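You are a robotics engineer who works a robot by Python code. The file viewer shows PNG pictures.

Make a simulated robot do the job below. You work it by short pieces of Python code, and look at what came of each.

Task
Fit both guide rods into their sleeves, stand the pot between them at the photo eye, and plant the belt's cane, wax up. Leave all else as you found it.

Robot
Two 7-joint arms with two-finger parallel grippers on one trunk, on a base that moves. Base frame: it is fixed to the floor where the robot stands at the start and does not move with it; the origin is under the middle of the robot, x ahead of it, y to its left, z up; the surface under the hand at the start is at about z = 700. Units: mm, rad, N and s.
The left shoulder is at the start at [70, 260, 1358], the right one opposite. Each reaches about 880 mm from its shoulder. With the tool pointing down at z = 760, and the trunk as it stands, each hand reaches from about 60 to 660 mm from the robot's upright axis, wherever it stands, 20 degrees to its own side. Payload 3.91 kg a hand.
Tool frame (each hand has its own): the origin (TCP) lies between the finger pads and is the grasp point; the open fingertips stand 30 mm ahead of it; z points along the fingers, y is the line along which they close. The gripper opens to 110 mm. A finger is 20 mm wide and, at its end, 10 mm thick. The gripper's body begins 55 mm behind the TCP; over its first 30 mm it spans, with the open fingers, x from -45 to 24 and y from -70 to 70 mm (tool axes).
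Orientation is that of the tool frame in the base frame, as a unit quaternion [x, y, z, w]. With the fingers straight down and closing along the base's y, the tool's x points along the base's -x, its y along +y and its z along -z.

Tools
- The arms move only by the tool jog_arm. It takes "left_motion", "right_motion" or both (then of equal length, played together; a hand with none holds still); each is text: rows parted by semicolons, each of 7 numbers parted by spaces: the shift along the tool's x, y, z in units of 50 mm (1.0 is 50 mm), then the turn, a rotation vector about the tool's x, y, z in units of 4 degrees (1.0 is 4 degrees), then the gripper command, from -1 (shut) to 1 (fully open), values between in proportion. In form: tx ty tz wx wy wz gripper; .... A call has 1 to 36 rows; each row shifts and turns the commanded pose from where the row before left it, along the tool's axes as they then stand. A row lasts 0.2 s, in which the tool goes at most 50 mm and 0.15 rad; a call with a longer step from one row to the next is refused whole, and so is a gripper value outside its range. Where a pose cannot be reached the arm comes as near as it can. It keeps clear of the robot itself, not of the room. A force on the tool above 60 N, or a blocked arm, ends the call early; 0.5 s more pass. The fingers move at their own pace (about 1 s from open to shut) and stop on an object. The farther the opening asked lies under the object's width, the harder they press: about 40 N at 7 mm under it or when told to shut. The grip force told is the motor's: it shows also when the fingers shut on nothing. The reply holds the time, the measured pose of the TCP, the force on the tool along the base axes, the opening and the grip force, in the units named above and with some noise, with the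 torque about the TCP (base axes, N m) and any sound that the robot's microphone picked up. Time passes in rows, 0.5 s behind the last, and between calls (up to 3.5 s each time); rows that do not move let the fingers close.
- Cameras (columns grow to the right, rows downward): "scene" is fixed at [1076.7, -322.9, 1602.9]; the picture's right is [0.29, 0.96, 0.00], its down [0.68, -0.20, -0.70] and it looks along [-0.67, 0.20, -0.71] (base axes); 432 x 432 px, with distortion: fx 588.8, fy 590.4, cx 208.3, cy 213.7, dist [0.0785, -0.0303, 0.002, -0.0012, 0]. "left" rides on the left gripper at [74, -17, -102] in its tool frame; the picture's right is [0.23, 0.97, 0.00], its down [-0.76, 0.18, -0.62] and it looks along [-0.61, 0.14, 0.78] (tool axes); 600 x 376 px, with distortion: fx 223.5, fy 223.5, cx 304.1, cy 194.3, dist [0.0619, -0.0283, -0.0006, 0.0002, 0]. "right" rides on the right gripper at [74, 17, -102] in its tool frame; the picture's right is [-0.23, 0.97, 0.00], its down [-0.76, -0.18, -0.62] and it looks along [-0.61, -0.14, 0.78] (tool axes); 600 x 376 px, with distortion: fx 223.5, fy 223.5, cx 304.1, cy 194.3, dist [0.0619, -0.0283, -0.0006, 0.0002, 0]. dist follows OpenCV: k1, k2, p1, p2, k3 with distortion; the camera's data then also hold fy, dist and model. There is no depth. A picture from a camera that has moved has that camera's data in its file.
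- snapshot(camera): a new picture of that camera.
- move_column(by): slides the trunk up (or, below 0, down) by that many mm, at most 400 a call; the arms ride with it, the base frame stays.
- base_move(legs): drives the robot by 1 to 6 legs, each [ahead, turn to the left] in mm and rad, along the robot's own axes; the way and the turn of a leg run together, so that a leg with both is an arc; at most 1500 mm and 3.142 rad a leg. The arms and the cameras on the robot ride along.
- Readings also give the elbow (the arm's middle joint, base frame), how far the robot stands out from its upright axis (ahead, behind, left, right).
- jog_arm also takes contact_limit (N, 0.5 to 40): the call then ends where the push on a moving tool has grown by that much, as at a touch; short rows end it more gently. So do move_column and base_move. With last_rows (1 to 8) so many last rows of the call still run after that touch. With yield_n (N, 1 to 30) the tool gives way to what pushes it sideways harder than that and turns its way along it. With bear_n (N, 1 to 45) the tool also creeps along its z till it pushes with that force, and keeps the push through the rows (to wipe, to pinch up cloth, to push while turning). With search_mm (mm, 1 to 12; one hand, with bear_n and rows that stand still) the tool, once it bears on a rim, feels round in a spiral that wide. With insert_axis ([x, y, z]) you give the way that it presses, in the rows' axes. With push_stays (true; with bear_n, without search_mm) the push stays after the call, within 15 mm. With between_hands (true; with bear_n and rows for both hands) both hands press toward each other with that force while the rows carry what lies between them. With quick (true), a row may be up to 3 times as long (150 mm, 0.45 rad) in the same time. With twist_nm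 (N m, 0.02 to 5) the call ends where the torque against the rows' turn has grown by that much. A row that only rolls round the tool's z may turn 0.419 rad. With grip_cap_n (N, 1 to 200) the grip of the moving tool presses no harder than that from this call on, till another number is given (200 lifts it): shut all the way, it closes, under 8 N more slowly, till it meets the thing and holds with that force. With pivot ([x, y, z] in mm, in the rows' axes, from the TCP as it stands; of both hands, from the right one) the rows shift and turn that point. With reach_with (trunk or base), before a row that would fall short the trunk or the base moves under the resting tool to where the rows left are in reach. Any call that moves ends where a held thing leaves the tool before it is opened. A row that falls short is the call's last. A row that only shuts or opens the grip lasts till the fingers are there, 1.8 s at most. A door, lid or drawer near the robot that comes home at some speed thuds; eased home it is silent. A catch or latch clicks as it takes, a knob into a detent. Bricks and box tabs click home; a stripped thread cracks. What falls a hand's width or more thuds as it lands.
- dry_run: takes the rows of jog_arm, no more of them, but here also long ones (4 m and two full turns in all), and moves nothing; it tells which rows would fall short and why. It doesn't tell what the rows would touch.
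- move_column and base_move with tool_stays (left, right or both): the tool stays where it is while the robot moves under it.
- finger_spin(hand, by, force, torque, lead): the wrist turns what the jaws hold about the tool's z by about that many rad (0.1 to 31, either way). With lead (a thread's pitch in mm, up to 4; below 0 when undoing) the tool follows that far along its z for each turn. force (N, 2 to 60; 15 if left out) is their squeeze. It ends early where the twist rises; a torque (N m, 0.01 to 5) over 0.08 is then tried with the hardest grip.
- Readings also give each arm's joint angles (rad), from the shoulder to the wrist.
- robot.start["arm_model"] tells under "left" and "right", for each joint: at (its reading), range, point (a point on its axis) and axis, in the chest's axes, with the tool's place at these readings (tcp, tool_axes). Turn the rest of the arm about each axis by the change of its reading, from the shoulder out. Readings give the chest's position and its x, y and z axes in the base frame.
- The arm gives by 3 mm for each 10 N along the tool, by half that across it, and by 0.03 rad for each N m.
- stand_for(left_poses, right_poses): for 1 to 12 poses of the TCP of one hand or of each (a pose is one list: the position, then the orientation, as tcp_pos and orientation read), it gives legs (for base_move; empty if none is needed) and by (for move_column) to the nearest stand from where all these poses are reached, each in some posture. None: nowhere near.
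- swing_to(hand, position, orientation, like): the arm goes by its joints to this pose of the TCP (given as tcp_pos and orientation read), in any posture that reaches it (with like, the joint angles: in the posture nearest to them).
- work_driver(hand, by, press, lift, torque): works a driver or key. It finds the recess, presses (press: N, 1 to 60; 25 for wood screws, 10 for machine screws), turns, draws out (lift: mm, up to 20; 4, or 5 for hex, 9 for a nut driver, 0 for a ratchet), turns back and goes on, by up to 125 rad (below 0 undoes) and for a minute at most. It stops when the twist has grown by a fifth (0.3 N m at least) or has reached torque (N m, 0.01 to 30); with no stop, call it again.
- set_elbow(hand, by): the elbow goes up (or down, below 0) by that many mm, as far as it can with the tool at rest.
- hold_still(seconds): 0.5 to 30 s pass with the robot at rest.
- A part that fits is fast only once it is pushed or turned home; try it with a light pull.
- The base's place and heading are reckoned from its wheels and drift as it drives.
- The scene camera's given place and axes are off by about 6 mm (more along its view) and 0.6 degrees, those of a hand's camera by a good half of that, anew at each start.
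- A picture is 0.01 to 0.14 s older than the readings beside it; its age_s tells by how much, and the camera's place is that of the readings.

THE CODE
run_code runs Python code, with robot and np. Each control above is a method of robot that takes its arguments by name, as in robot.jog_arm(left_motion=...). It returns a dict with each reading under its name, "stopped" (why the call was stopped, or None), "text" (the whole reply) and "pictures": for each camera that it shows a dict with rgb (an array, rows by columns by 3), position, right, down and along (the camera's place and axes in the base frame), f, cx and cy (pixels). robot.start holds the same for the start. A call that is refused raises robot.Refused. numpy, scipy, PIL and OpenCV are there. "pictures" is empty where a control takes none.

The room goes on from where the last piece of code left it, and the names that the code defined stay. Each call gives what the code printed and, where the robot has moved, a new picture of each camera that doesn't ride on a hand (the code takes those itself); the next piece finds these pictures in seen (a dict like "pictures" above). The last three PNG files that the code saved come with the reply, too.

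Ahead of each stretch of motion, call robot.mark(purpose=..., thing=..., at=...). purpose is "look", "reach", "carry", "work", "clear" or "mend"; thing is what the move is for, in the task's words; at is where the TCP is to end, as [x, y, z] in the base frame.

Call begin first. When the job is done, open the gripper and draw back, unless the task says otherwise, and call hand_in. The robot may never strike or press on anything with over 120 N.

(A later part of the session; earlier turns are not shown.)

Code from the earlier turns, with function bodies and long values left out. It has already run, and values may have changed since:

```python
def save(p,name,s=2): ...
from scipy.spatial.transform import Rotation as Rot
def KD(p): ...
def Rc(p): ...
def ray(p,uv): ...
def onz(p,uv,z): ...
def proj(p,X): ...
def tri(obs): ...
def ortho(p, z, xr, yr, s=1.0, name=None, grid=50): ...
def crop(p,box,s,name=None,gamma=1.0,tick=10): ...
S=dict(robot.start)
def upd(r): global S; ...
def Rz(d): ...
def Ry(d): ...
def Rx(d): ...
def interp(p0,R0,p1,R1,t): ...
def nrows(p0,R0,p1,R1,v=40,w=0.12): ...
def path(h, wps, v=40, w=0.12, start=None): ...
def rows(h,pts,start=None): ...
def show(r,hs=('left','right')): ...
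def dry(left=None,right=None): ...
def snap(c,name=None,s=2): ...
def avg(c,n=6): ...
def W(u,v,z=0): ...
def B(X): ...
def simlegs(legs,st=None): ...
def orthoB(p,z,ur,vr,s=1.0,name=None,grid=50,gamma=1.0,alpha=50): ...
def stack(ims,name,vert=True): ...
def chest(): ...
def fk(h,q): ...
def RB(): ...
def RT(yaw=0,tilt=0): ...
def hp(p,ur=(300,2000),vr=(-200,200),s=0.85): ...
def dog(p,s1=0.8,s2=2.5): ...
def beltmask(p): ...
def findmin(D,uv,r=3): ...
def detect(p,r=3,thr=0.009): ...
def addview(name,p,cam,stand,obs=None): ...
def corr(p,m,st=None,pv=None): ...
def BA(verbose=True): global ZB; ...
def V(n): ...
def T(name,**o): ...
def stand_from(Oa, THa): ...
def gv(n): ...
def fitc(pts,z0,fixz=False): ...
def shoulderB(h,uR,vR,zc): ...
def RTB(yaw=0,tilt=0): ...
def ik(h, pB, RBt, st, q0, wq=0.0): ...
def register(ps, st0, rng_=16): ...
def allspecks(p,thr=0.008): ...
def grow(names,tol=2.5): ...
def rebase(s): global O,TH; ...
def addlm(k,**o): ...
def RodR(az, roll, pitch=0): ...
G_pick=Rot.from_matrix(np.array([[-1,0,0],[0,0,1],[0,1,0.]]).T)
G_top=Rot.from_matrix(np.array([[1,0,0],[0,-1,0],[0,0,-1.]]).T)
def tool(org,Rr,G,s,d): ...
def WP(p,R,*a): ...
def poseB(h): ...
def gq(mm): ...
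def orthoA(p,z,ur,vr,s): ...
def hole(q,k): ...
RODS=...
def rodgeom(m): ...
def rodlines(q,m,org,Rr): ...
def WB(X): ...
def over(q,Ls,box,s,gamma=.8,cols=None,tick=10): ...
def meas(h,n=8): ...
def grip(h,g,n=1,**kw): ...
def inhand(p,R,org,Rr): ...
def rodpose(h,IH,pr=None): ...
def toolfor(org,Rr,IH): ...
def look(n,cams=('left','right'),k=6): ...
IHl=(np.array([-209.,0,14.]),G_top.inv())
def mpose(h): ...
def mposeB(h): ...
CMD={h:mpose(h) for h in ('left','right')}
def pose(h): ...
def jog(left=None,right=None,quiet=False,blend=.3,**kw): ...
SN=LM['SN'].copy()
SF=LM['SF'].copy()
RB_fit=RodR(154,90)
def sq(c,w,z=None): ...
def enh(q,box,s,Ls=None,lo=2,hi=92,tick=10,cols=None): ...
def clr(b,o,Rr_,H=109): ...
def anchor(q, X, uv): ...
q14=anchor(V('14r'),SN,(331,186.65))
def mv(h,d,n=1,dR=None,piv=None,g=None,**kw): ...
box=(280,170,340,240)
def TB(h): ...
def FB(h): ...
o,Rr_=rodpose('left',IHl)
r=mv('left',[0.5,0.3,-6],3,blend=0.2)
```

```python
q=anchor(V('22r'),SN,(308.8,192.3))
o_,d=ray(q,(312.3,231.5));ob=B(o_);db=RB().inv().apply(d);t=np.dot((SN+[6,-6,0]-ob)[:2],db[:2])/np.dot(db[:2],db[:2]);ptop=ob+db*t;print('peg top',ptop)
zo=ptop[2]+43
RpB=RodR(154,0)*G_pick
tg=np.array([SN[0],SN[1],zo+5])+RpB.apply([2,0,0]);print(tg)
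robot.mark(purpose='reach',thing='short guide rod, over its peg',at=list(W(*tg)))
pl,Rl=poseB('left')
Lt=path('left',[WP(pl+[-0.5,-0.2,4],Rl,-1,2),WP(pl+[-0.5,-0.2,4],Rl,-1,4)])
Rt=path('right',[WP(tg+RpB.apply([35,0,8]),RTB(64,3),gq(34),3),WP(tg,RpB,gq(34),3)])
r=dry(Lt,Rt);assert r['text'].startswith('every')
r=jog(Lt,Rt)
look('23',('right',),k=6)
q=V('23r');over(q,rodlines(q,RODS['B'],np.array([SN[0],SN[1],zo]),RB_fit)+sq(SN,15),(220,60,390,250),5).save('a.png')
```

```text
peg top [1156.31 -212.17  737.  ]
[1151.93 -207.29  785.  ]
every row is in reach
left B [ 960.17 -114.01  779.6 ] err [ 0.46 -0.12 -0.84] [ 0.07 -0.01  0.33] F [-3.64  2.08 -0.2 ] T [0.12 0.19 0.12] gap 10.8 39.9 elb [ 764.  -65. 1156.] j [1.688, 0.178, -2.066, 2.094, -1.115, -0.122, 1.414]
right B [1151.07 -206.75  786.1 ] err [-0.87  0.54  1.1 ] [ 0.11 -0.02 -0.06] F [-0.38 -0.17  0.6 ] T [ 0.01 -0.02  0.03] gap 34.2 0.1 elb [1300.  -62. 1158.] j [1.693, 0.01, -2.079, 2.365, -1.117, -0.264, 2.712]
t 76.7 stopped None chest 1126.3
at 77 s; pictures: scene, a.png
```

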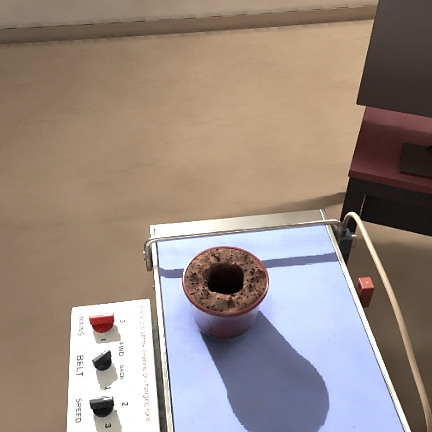

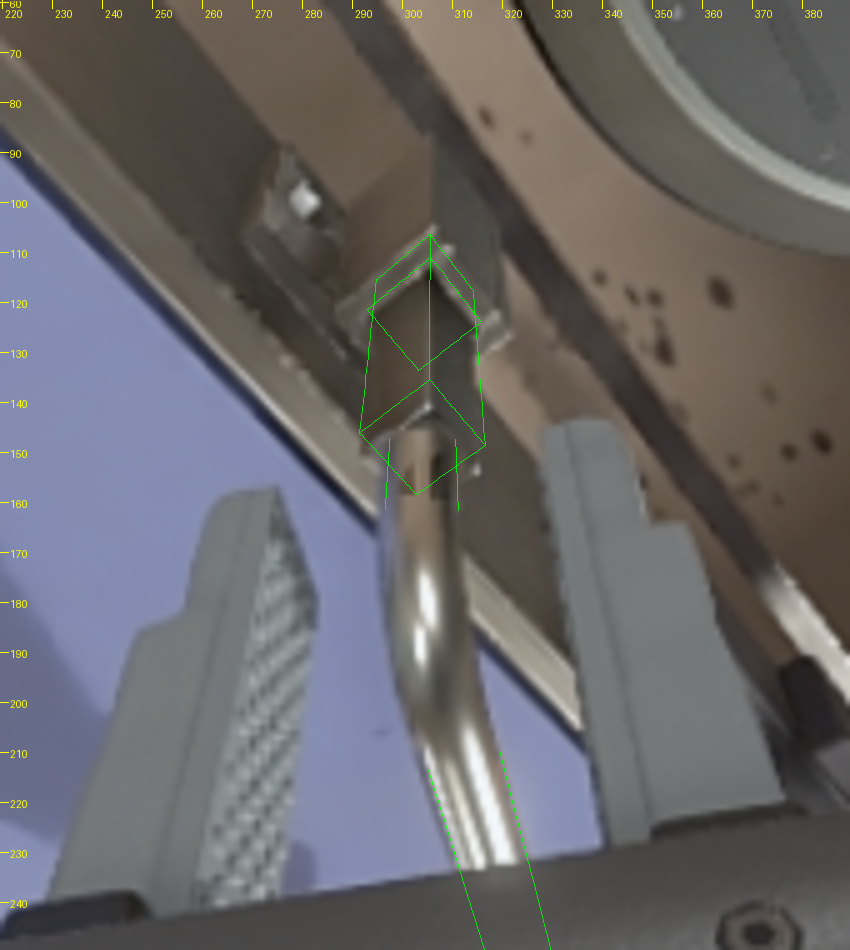

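```python
q22=anchor(V('22r'),SN,(308.8,192.3));q23=V('23r')
X,e=tri([(q22,(312.3,231.5)),(q23,(305.5,140.5))]);print(B(X),e)
look('23',('left',),k=6)
def edges(q,v,u0,u1):
    a=q['rgb'][v-1:v+2,u0:u1].astype(float).mean(0);bg=np.median(np.vstack([a[:4],a[-4:]]),0)
    d=np.linalg.norm(a-bg,axis=1);i=np.nonzero(d>18)[0];return u0+i[0],u0+i[-1]
for n in ['11l','14l','21l','23l']: print(n,[edges(V(n),v,u0,u0+52) for v,u0 in [(3,322),(50,310),(100,298),(130,290)]])
stack([crop(V(n),(270,0,380,240),4) for n in ['14l','21l','23l']],'b.png',False)
enh(q23,(275,80,335,240),6,hi=97).save('a.png')
```

```text
[1153.31 -210.23  734.59] [0.1, 0.1]
11l [(np.int64(333), np.int64(366)), (np.int64(322), np.int64(351)), (np.int64(310), np.int64(336)), (np.int64(303), np.int64(327))]
14l [(np.int64(333), np.int64(366)), (np.int64(322), np.int64(351)), (np.int64(310), np.int64(336)), (np.int64(303), np.int64(327))]
21l [(np.int64(332), np.int64(363)), (np.int64(321), np.int64(350)), (np.int64(310), np.int64(335)), (np.int64(303), np.int64(326))]
23l [(np.int64(332), np.int64(363)), (np.int64(321), np.int64(349)), (np.int64(310), np.int64(335)), (np.int64(303), np.int64(326))]
at 77 s; pictures: b.png, a.png
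```

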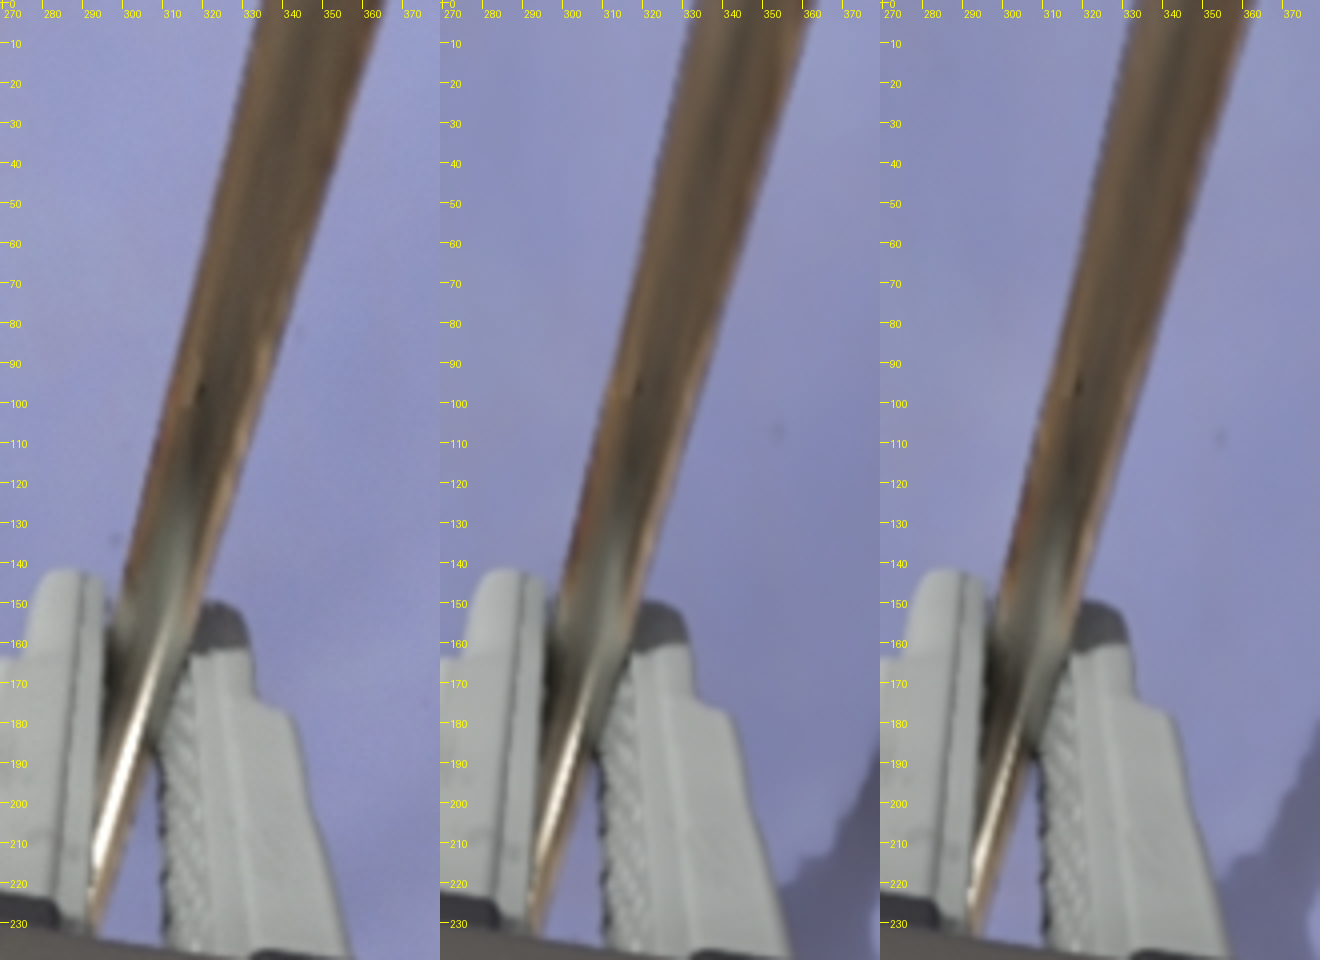

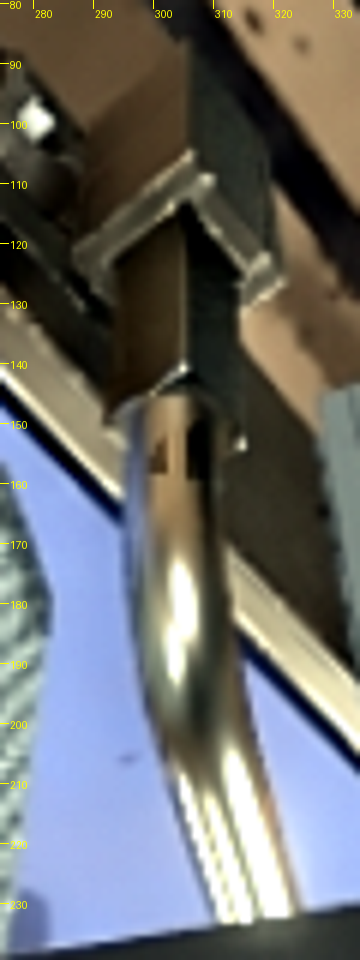

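```python
robot.mark(purpose='work',thing='short guide rod into the near sleeve',at=list(W(*(tg-[0,0,48]))))
ax=np.array([0.438,0.899,0])
r=mv('left',[-0.8,0.5,0],3,dR=Rot.from_rotvec(ax*np.radians(3.3)),piv=SN-[0,0,6],blend=.2)
look('24',('right',),k=6)
stack([enh(V(n),(275,80,335,240),6,hi=97) for n in ['23r','24r']],'a.png',False)
```

```text
left B [ 964.98 -116.38  791.3 ] err [ 0.47 -0.29 -0.9 ] [ 0.03 -0.16  0.07] F [ 0.26 -0.87 -2.4 ] T [ 0.03  0.07 -0.02] gap 10.8 40.5 elb [ 787.  -58. 1165.] j [1.717, 0.124, -2.058, 2.11, -1.161, -0.105, 1.485]
t 77.7 stopped None chest 1126.3
at 78 s; pictures: scene, a.png
```

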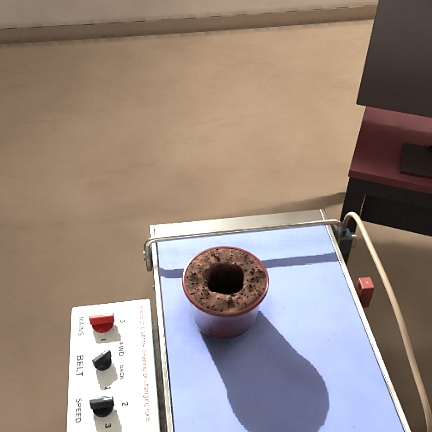

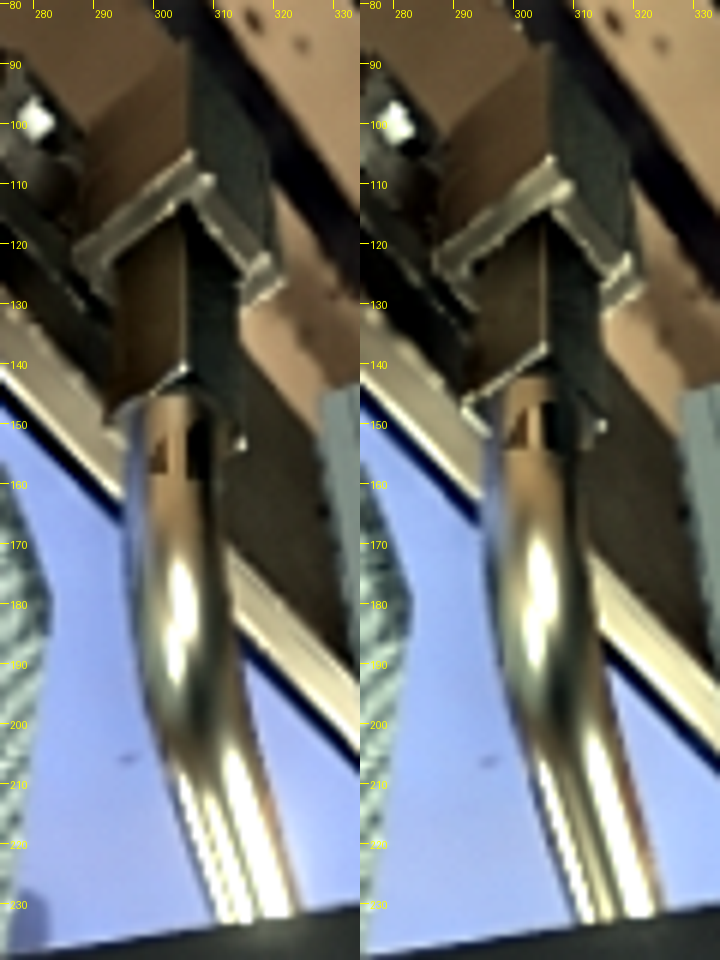

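```python
p,R=poseB('right')
r=jog(right=path('right',[WP(p+R.apply([-2.5,0,2.5]),R,gq(24),1),WP(p+R.apply([-2.5,0,2.5]),R,-1,1)]))
print('left',FB('left'),TB('left'))
assert 8<r['right_finger_gap']<13 and np.linalg.norm(FB('right'))<8
def both(d,n,**kw):
    a={}
    for h in ('left','right'):
        p,R=poseB(h);a[h]=path(h,[WP(p+np.array(d,float),R,None,n)])
    return jog(**a,**kw)
r=both([0,0,-42],9,contact_limit=15)
look('25',('right',),k=6)
stack([enh(V(n),(275,80,345,240),6,hi=97) for n in ['24r','25r']],'a.png',False)
```

```text
right B [1148.75 -204.63  781.5 ] err [-0.68  1.4  -1.33] [-0.03  0.   -0.04] F [-0.08 -1.23  0.  ] T [-0.04 -0.01  0.  ] gap 11.4 39.4 elb [1302.  -63. 1155.] j [1.684, 0.01, -2.082, 2.353, -1.117, -0.267, 2.7]
t 78.4 stopped None chest 1126.3
left [-0.38  0.95 -2.6 ] [ 0.12 -0.03  0.02]
left B [ 965.9  -116.42  749.2 ] err [ 1.3  -0.27 -0.82] [ 0.   -0.24 -0.05] F [-3.6   0.76 -2.4 ] T [ 0.02 -0.12 -0.07] gap 10.8 39.5 elb [ 788.  -59. 1128.] j [1.621, 0.113, -2.103, 2.037, -1.138, -0.185, 1.428]
right B [1149.96 -206.24  740.  ] err [ 0.73 -0.63 -0.43] [ 0.09 -0.01 -0.14] F [ 5.02 -2.43  1.2 ] T [-0.06  0.17 -0.1 ] gap 11.3 40.1 elb [1304.  -64. 1111.] j [1.574, 0.012, -2.142, 2.269, -1.112, -0.354, 2.625]
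t 80.6 stopped None chest 1126.3
at 81 s; pictures: scene, a.png
```

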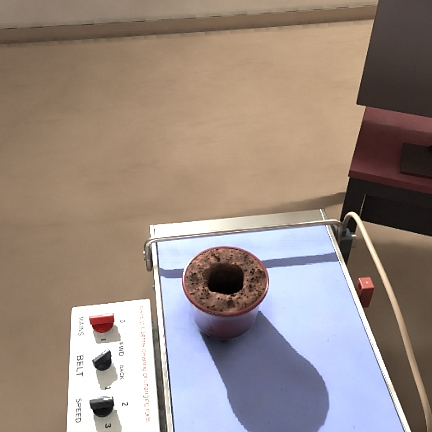

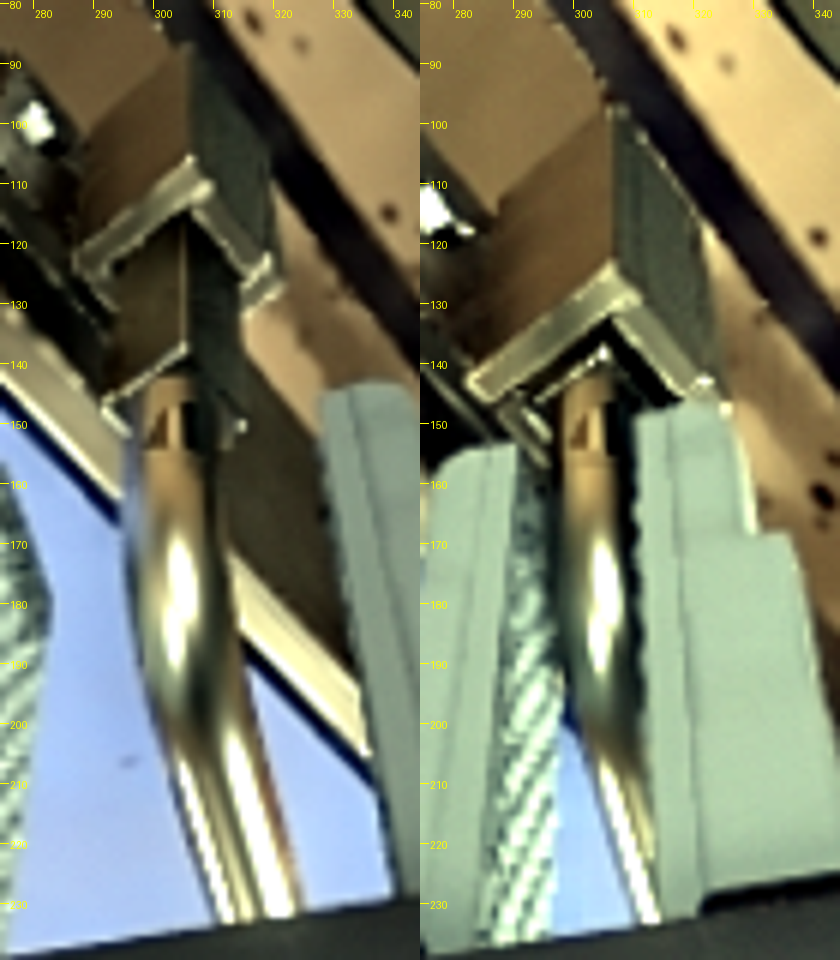

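```python
r=both([0,0,-9],5,contact_limit=15)
look('26',('right',),k=6)
stack([enh(V(n),(275,80,345,240),6,hi=97) for n in ['25r','26r']],'a.png',False)
```

```text
left B [ 964.25 -115.2   746.6 ] err [-0.74  1.03  5.82] [-0.02 -0.28 -0.15] F [-2.94  1.09 -2.3 ] T [-0.   -0.03 -0.06] gap 10.8 40.0 elb [ 786.  -58. 1128.] j [1.614, 0.119, -2.105, 2.033, -1.136, -0.19, 1.417]
right B [1147.79 -205.52  741.1 ] err [-1.65  0.28  9.8 ] [ 0.03 -0.24 -0.1 ] F [ 2.39 -1.39  0.7 ] T [0.06 0.14 0.  ] gap 11.3 40.1 elb [1299.  -60. 1108.] j [1.574, 0.009, -2.14, 2.265, -1.115, -0.347, 2.627]
t 82.0 stopped stopped in row 4 (right hand): the force on the tool changed by as much as was asked; the commanded pose now lies on the row's line, as far along as the tool got chest 1126.1
  > stopped in row 4 (right hand): the force on the tool changed by as much as was asked; the commanded pose now lies on the row's line, as far along as the tool got
at 82 s; pictures: scene, a.png
```

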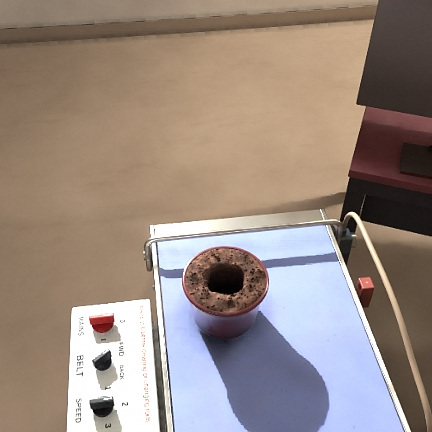

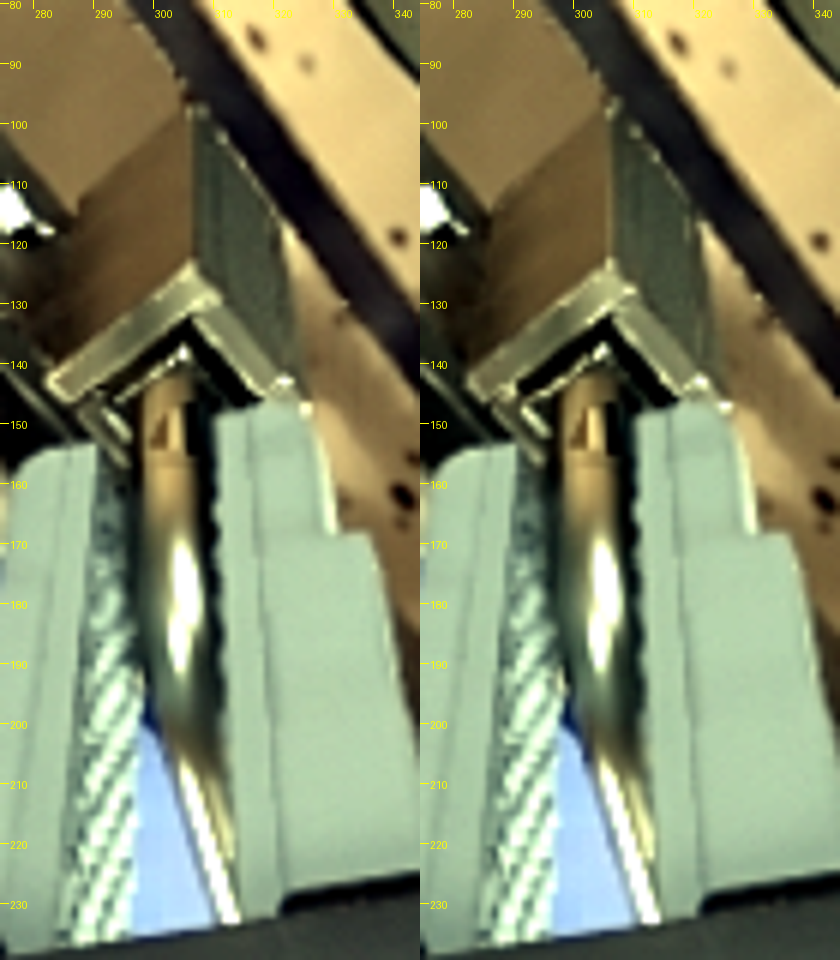

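```python
def onplane(q,uv,i,val):
    o_,d=ray(q,uv);ob=B(o_);db=RB().inv().apply(d);return ob+db*(val-ob[i])/db[i]
print([onplane(q14,(330,v),0,SN[0]+12.2) for v in (147.5,152,179.6)])
r=grip('left',gq(34))
r=mv('right',[0,0,0],7,bear_n=30)
look('27',('right',),k=6)
stack([enh(V(n),(275,80,345,240),6,hi=97) for n in ['26r','27r']],'a.png',False)
```

```text
[array([1162.34, -211.47,  619.11]), array([1162.34, -210.26,  629.51]), array([1162.34, -203.68,  685.36])]
t 82.8 stopped: None
left pos [1200.1, -312.6, 746.0] q [0.312, 0.95, 0.007, -0.033] F [0.4, -0.9, -0.3] T [-0.02, 0.06, -0.01] gap 34.2 gf 0.1 elbow [1037.7, -223.9, 1126.8] j [1.614, 0.11, -2.105, 2.03, -1.141, -0.188, 1.426]
base [1225.6, -718.2, 1.38] chest [1225.6, -715.2, 1126.3]
  > left joints allow a turn about the tool's z of: [4.538, -1.571]
right B [1148.74 -207.38  740.8 ] err [ 0.95 -1.86 -0.3 ] [ 0.23 -0.03  0.36] F [ 1.59 -1.44 28.  ] T [-0.12 -0.2   0.05] gap 11.3 40.0 elb [1297.  -63. 1109.] j [1.571, 0.003, -2.14, 2.264, -1.121, -0.353, 2.625]
t 84.5 stopped None chest 1126.3
at 85 s; pictures: scene, a.png
```

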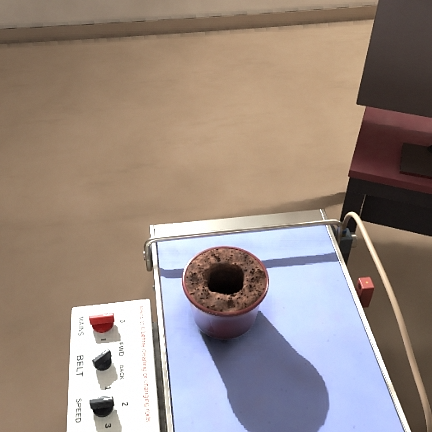

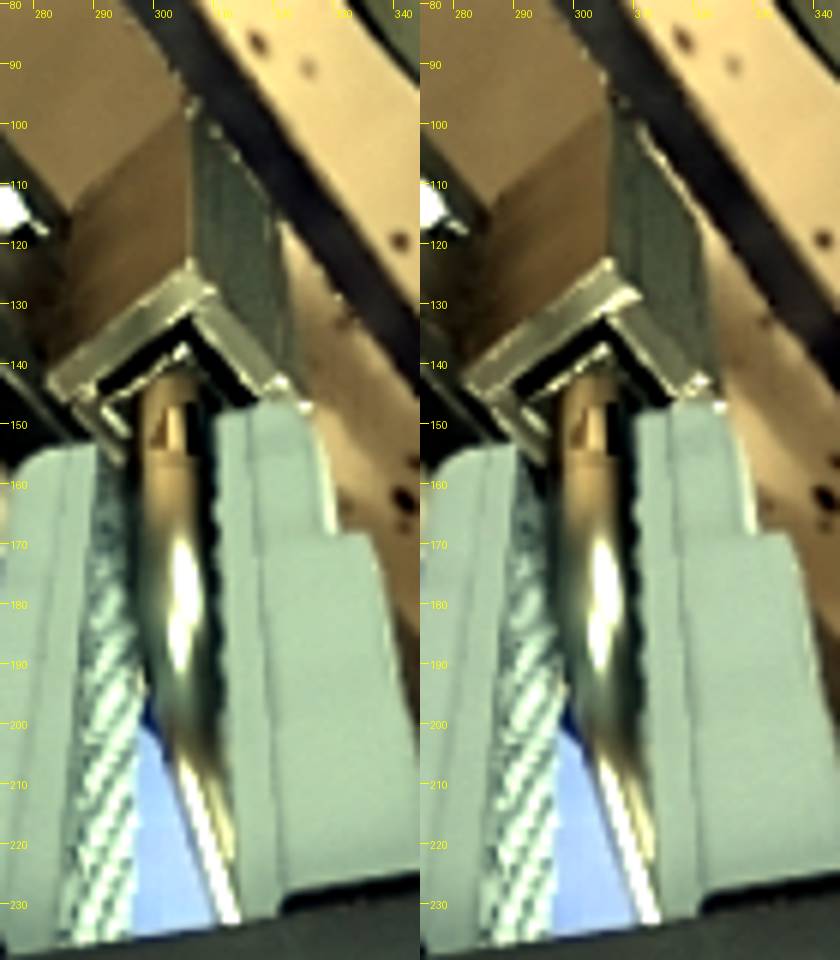

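```python
robot.mark(purpose='clear',thing='short guide rod',at=list(W(*(poseB('right')[0]+[0,0,50]))))
r=grip('right',gq(34));CMD['right']=mpose('right');CMD['left']=mpose('left')
orgA=np.array([1261,226,706.]);RrA=RodR(205,90)
ims=[]
for n,box_,s in [('13r',(210,0,340,240),3.5),('14l',(490,0,580,280),3.5),('13l',(330,0,460,240),3.5)]:
    q=V(n);ims.append(over(q,rodlines(q,RODS['A'],orgA,RrA)+sq(SF,15),box_,s))
stack(ims,'a.png',False)
q=V('15r');over(q,rodlines(q,RODS['A'],orgA,RrA),(0,260,130,330),8).save('b.png')
```

```text
t 85.8 stopped: None
right pos [1364.6, -433.2, 740.9] q [0.951, -0.31, 0.003, -0.004] F [-0.3, -0.4, 0.6] T [-0.06, -0.02, -0.02] gap 33.6 gf 0.1 elbow [1537.8, -317.7, 1108.3] j [1.573, 0.0, -2.14, 2.265, -1.126, -0.353, 2.628]
base [1225.6, -718.2, 1.38] chest [1224.6, -716.1, 1126.4]
  > right joints allow a turn about the tool's z of: [0.349, -5.585]
at 86 s; pictures: scene, a.png, b.png
```

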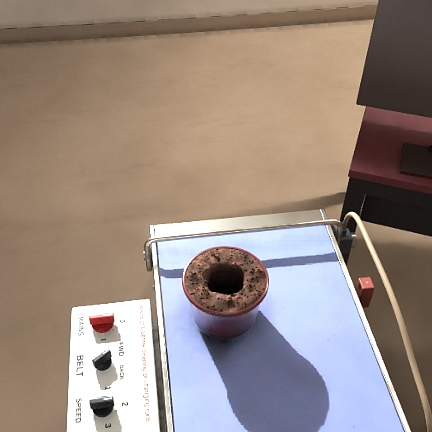

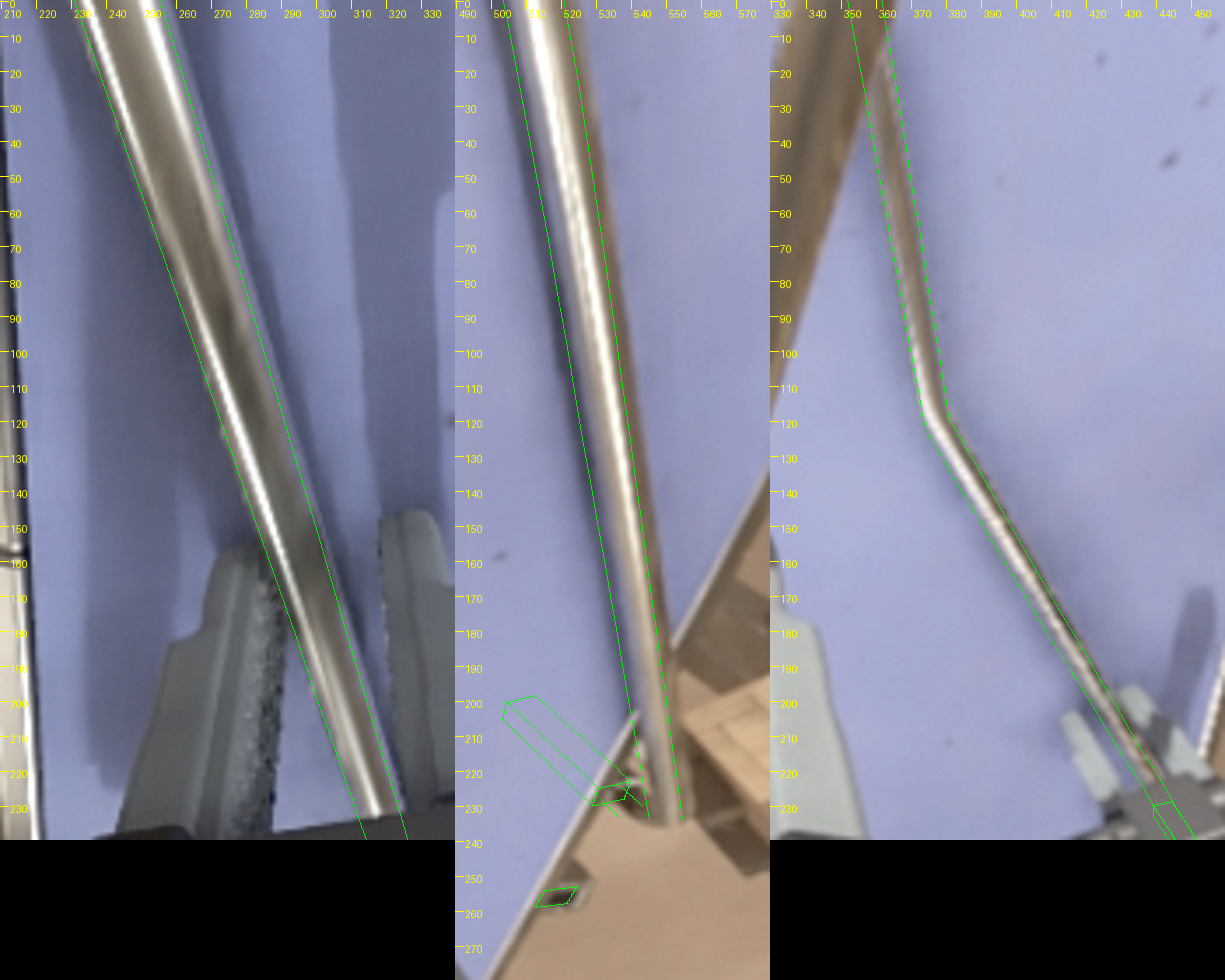

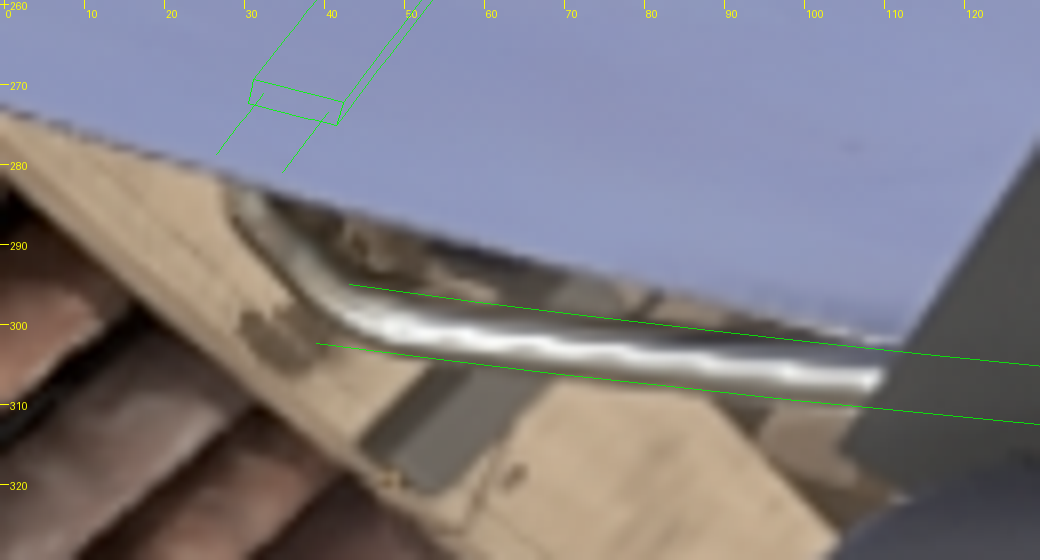

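```python
orgA=np.array([1260.5,226,706.3]);RA_fit=RodR(196.9,90)
def planA(sL,lean=0):
    GL=G_top*Ry(lean)
    gL,RL=tool(orgA,RrA,GL,sL,24.2-abs(np.sin(np.radians(lean)))*10)
    IH=inhand(gL,RL,orgA,RrA)
    pl,Rl=poseB('left');p,R=poseB('right')
    L1=path('left',[WP(pl+[0,0,50],Rl,gq(34),3),WP(gL+[0,0,58],RL,gq(34),8)])
    wR=(np.array([1400,150,815.]),RTB(65,15))
    R1=path('right',[WP(p+[12,-5,48],R,gq(34),3),WP(*wR,gq(70),11)])
    L1=L1+path('left',[WP(gL+[0,0,28],RL,gq(34),3)],start=L1[-1][:2])
    hi_=toolfor(SF+[0,0,112],RA_fit,IH);lo_=toolfor(SF+[0,0,40],RA_fit,IH)
    GR_=Rx(-15)*Rz(180)*G_top
    L2=[WP(gL,RL,0),WP(gL+[0,0,95],RL,0),WP(*hi_,0),WP(*hi_,0),WP(*hi_,0),WP(*lo_,0)]
    a=tool(SF+[0,0,112],RA_fit,GR_,42,12);b=tool(SF+[0,0,40],RA_fit,GR_,42,12)
    R2=[R1[-1]]*3+[WP(a[0]+[30,0,30],a[1],0),WP(*a,0),WP(*b,0)]
    print(sL,lean,gL,hi_[0],a[0],a[1].apply([0,0,1]),RL.apply([0,0,1]))
    dry(L1+L2,R1+R2);return L1,R1,gL,RL,IH,GR_
for sL,ln in [(250,0),(270,0),(260,-6)]: planA(sL,ln)
```

```text
250 0 [1033.92  120.35  730.5 ] [1082.57  137.91  822.39] [1282.49  195.4   809.78] [-0.08  0.25 -0.97] [ 0.  0. -1.]
left hand would fall short: row 20 (row 20: joint 2, 3 at its end (1 is at the shoulder); short by 37.0 mm and 0.0 rad; another posture of the arm reaches the last pose; with reach_with the robot looks for a place from which the rows are in reach)
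270 0 [1015.8   111.89  730.5 ] [1063.44  132.09  822.39] [1282.49  195.4   809.78] [-0.08  0.25 -0.97] [ 0.  0. -1.]
every row is in reach
260 -6 [1022.67  115.1   729.33] [1070.69  134.3   821.22] [1282.49  195.4   809.78] [-0.08  0.25 -0.97] [ 0.09  0.04 -0.99]
every row is in reach
at 86 s; pictures: scene
```

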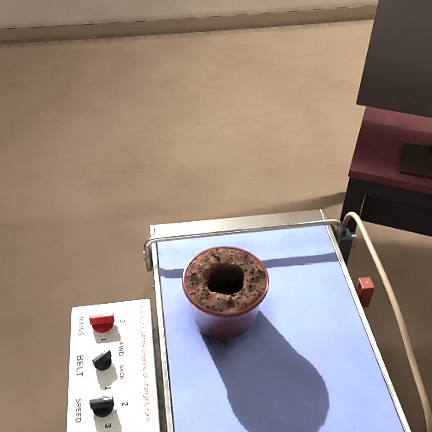

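```python
L1,R1,gL,RL,IH,GR_=planA(265,-5)
gL[2]=731.0
robot.mark(purpose='reach',thing='long guide rod',at=list(W(*gL)))
r=jog(L1,R1)
look('28',k=6)
for n in ['28l','28r']:
    q=V(n);over(q,rodlines(q,RODS['A'],orgA,RrA)+sq(SF,15),(0,0,600,300),2.4,tick=50).save(n+'.png')
```

```text
265 -5 [1018.49  113.15  729.54] [1066.27  132.96  821.43] [1282.49  195.4   809.78] [-0.08  0.25 -0.97] [ 0.08  0.04 -1.  ]
every row is in reach
left B [1017.08  112.5   757.1 ] err [-1.4  -0.65 -0.44] [-0.2   0.45 -0.21] F [-0.68 -0.73  0.1 ] T [0.02 0.01 0.  ] gap 34.2 0.0 elb [ 844.  -61. 1101.] j [1.545, -0.035, -2.025, 0.962, -1.094, 0.236, 1.506]
right B [1401.11  148.98  801.  ] err [  1.11  -1.02 -14.  ] [-0.58  0.5   0.14] F [ 0.38  0.17 -0.6 ] T [ 0.03  0.01 -0.03] gap 69.7 0.0 elb [1503. -103. 1146.] j [1.689, 0.552, -2.199, 1.107, -0.846, 0.469, 1.134]
t 89.1 stopped None chest 1123.8
at 89 s; pictures: scene, 28l.png, 28r.png
```

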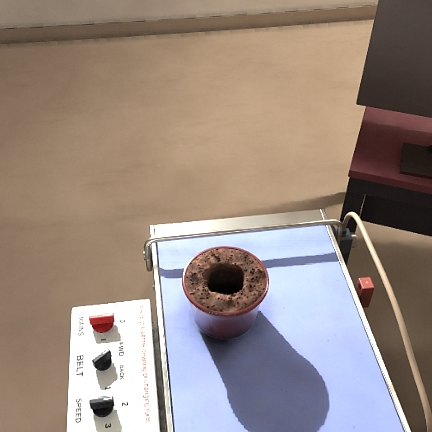

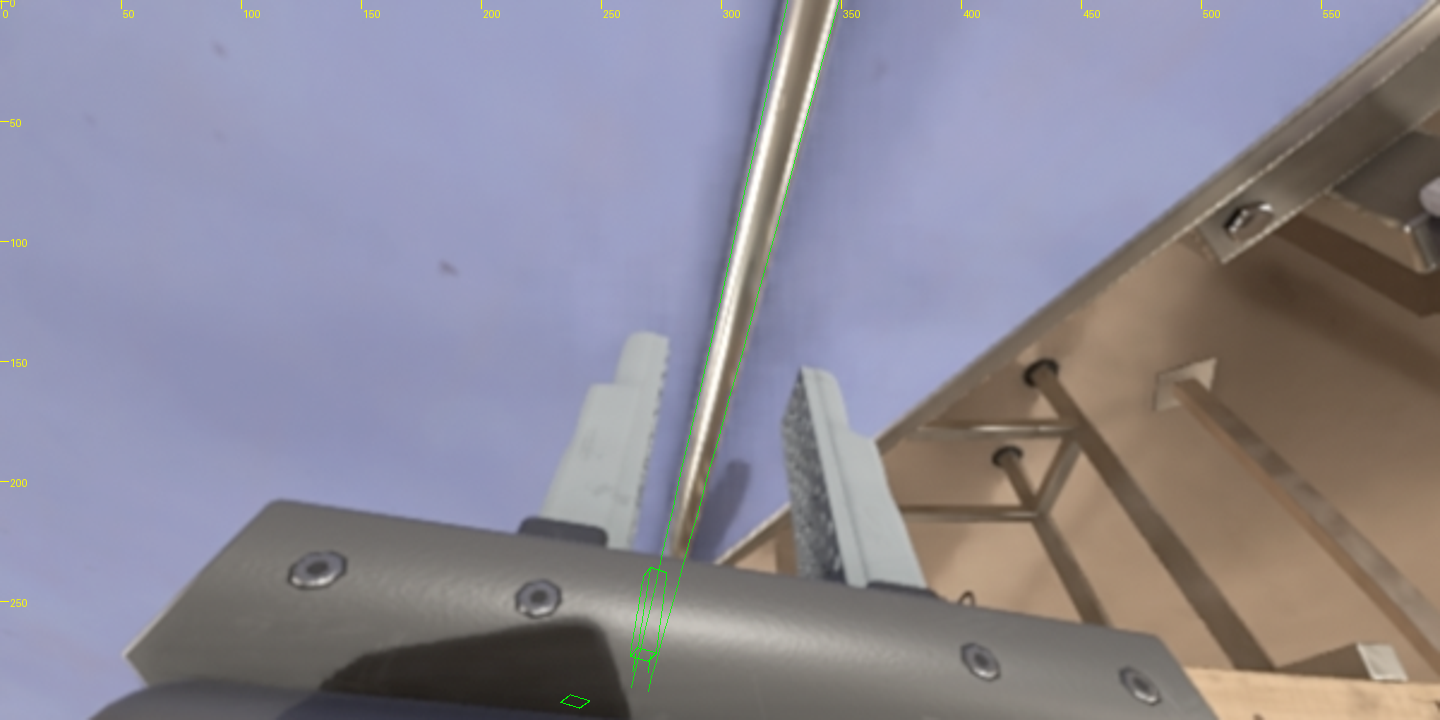

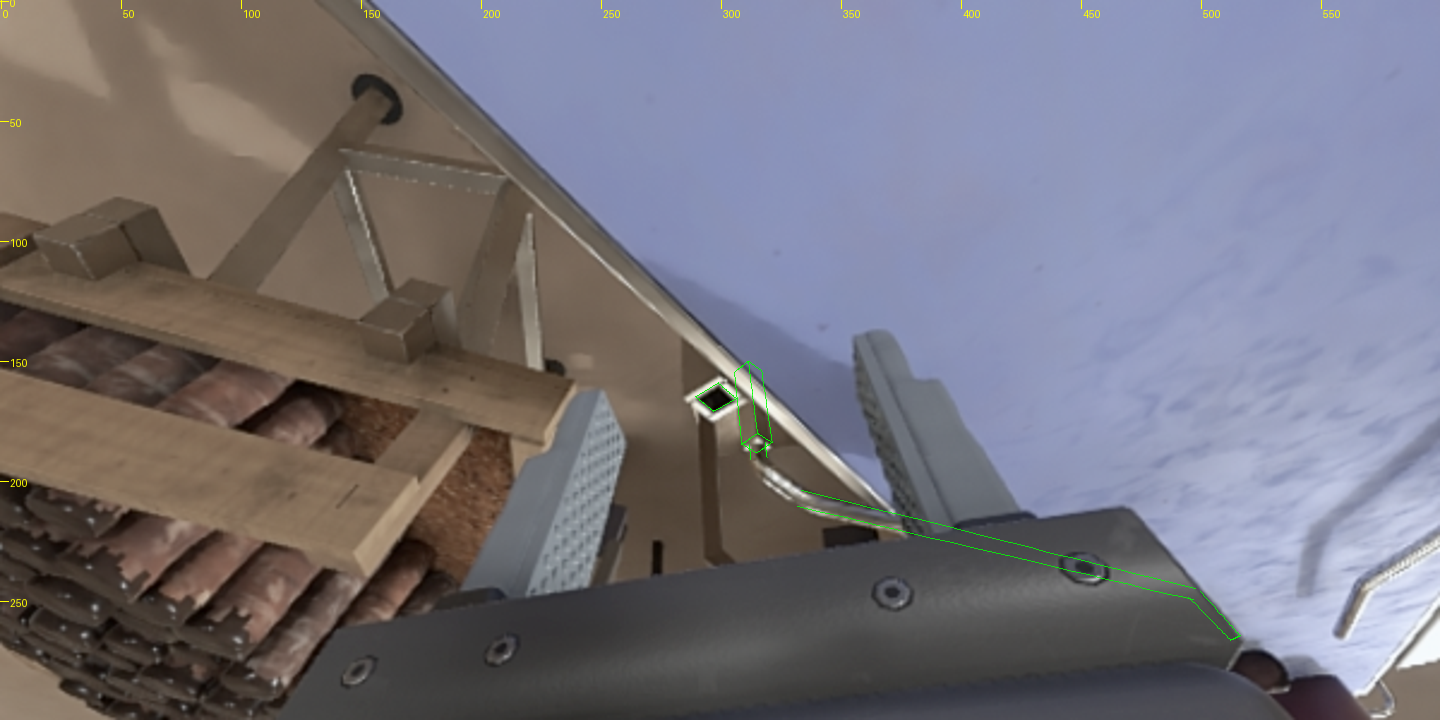

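```python
r=jog(left=path('left',[WP(gL+[0,0,6],RL,gq(30),1),WP(gL+[0,0,-0.3],RL,gq(30),2)]),contact_limit=5)
assert mposeB('left')[0][2]<733.2
r=grip('left',-1)
assert 8<r['left_finger_gap']<13
pg0,Rg0=poseB('left');IHl=inhand(pg0,Rg0,orgA,RrA);print(IHl[0])
Rtmp=Rg0*(G_top*Ry(-5)).inv();IHl=(np.array([IHl[0][0],0,IHl[0][2]]),Rg0.inv()*RodR(np.degrees(np.arctan2(*Rtmp.apply([1,0,0])[[1,0]])),90))
pI,RI=toolfor(SF+[0,0,100+16],RA_fit,IHl);print(pI)
robot.mark(purpose='carry',thing='long guide rod to the far sleeve',at=list(W(*pI)))
Lt=path('left',[WP(pg0+[0,0,14],Rg0,-1,2),WP(pg0+[10,4,85],Rg0,-1,4),WP(*interp(pg0+[10,4,100],Rg0,pI+[0,0,4],RI,.4),-1,2),WP(pI,RI,-1,3)])
r=dry(Lt);assert r['text'].startswith('every')
r=jog(left=Lt)
look('29',k=8)
oa,Ra=rodpose('left',IHl);print(oa)
q=V('29r');over(q,rodlines(q,RODS['A'],oa,Ra)+sq(SF,15),(0,0,600,300),2.4,tick=50).save('r.png')
box=(270,150,330,240);stack([enh(q,box,10,hi=97,tick=5),enh(q,box,10,rodlines(q,RODS['A'],oa,Ra)+sq(SF,15),hi=97,tick=5)],'a.png',False)
q=V('29l');over(q,rodlines(q,RODS['A'],oa,Ra)+sq(SF,15),(0,0,600,300),2.4,tick=50).save('l.png')
```

```text
left B [1018.39  113.14  730.8 ] err [-0.1 -0.   0.1] [-0.24 -0.17 -0.23] F [-0.53  0.11  1.8 ] T [ 0.04  0.07 -0.02] gap 30.3 0.3 elb [ 853.  -64. 1086.] j [1.503, -0.058, -2.082, 0.913, -1.028, 0.257, 1.503]
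t 90.7 stopped None chest 1124.9
t 91.5 stopped: None
left pos [1295.2, -97.0, 731.5] q [-0.126, 0.991, 0.003, 0.044] F [-0.4, -0.2, 0.9] T [-0.04, 0.04, 0.0] gap 11.1 gf 40.1 elbow [1099.1, -239.7, 1085.7] j [1.504, -0.058, -2.079, 0.916, -1.03, 0.255, 1.506]
base [1225.6, -718.2, 1.38] chest [1225.7, -715.9, 1124.8]
  > left joints allow a turn about the tool's z of: [4.887, -2.094]
[-263.9     0.34   47.68]
[1066.24  132.98  826.62]
every row is in reach
left B [1067.06  132.66  825.8 ] err [ 0.83 -0.33 -0.82] [-0.07 -0.05  0.05] F [ 0.07 -0.39 -2.1 ] T [-0.01  0.01 -0.01] gap 11.1 39.7 elb [ 911.  -75. 1138.] j [1.649, -0.216, -2.108, 0.724, -1.145, 0.487, 1.339]
t 94.2 stopped None chest 1125.8
[1322.01  210.54  801.98]
at 94 s; pictures: scene, r.png, a.png, l.png
```

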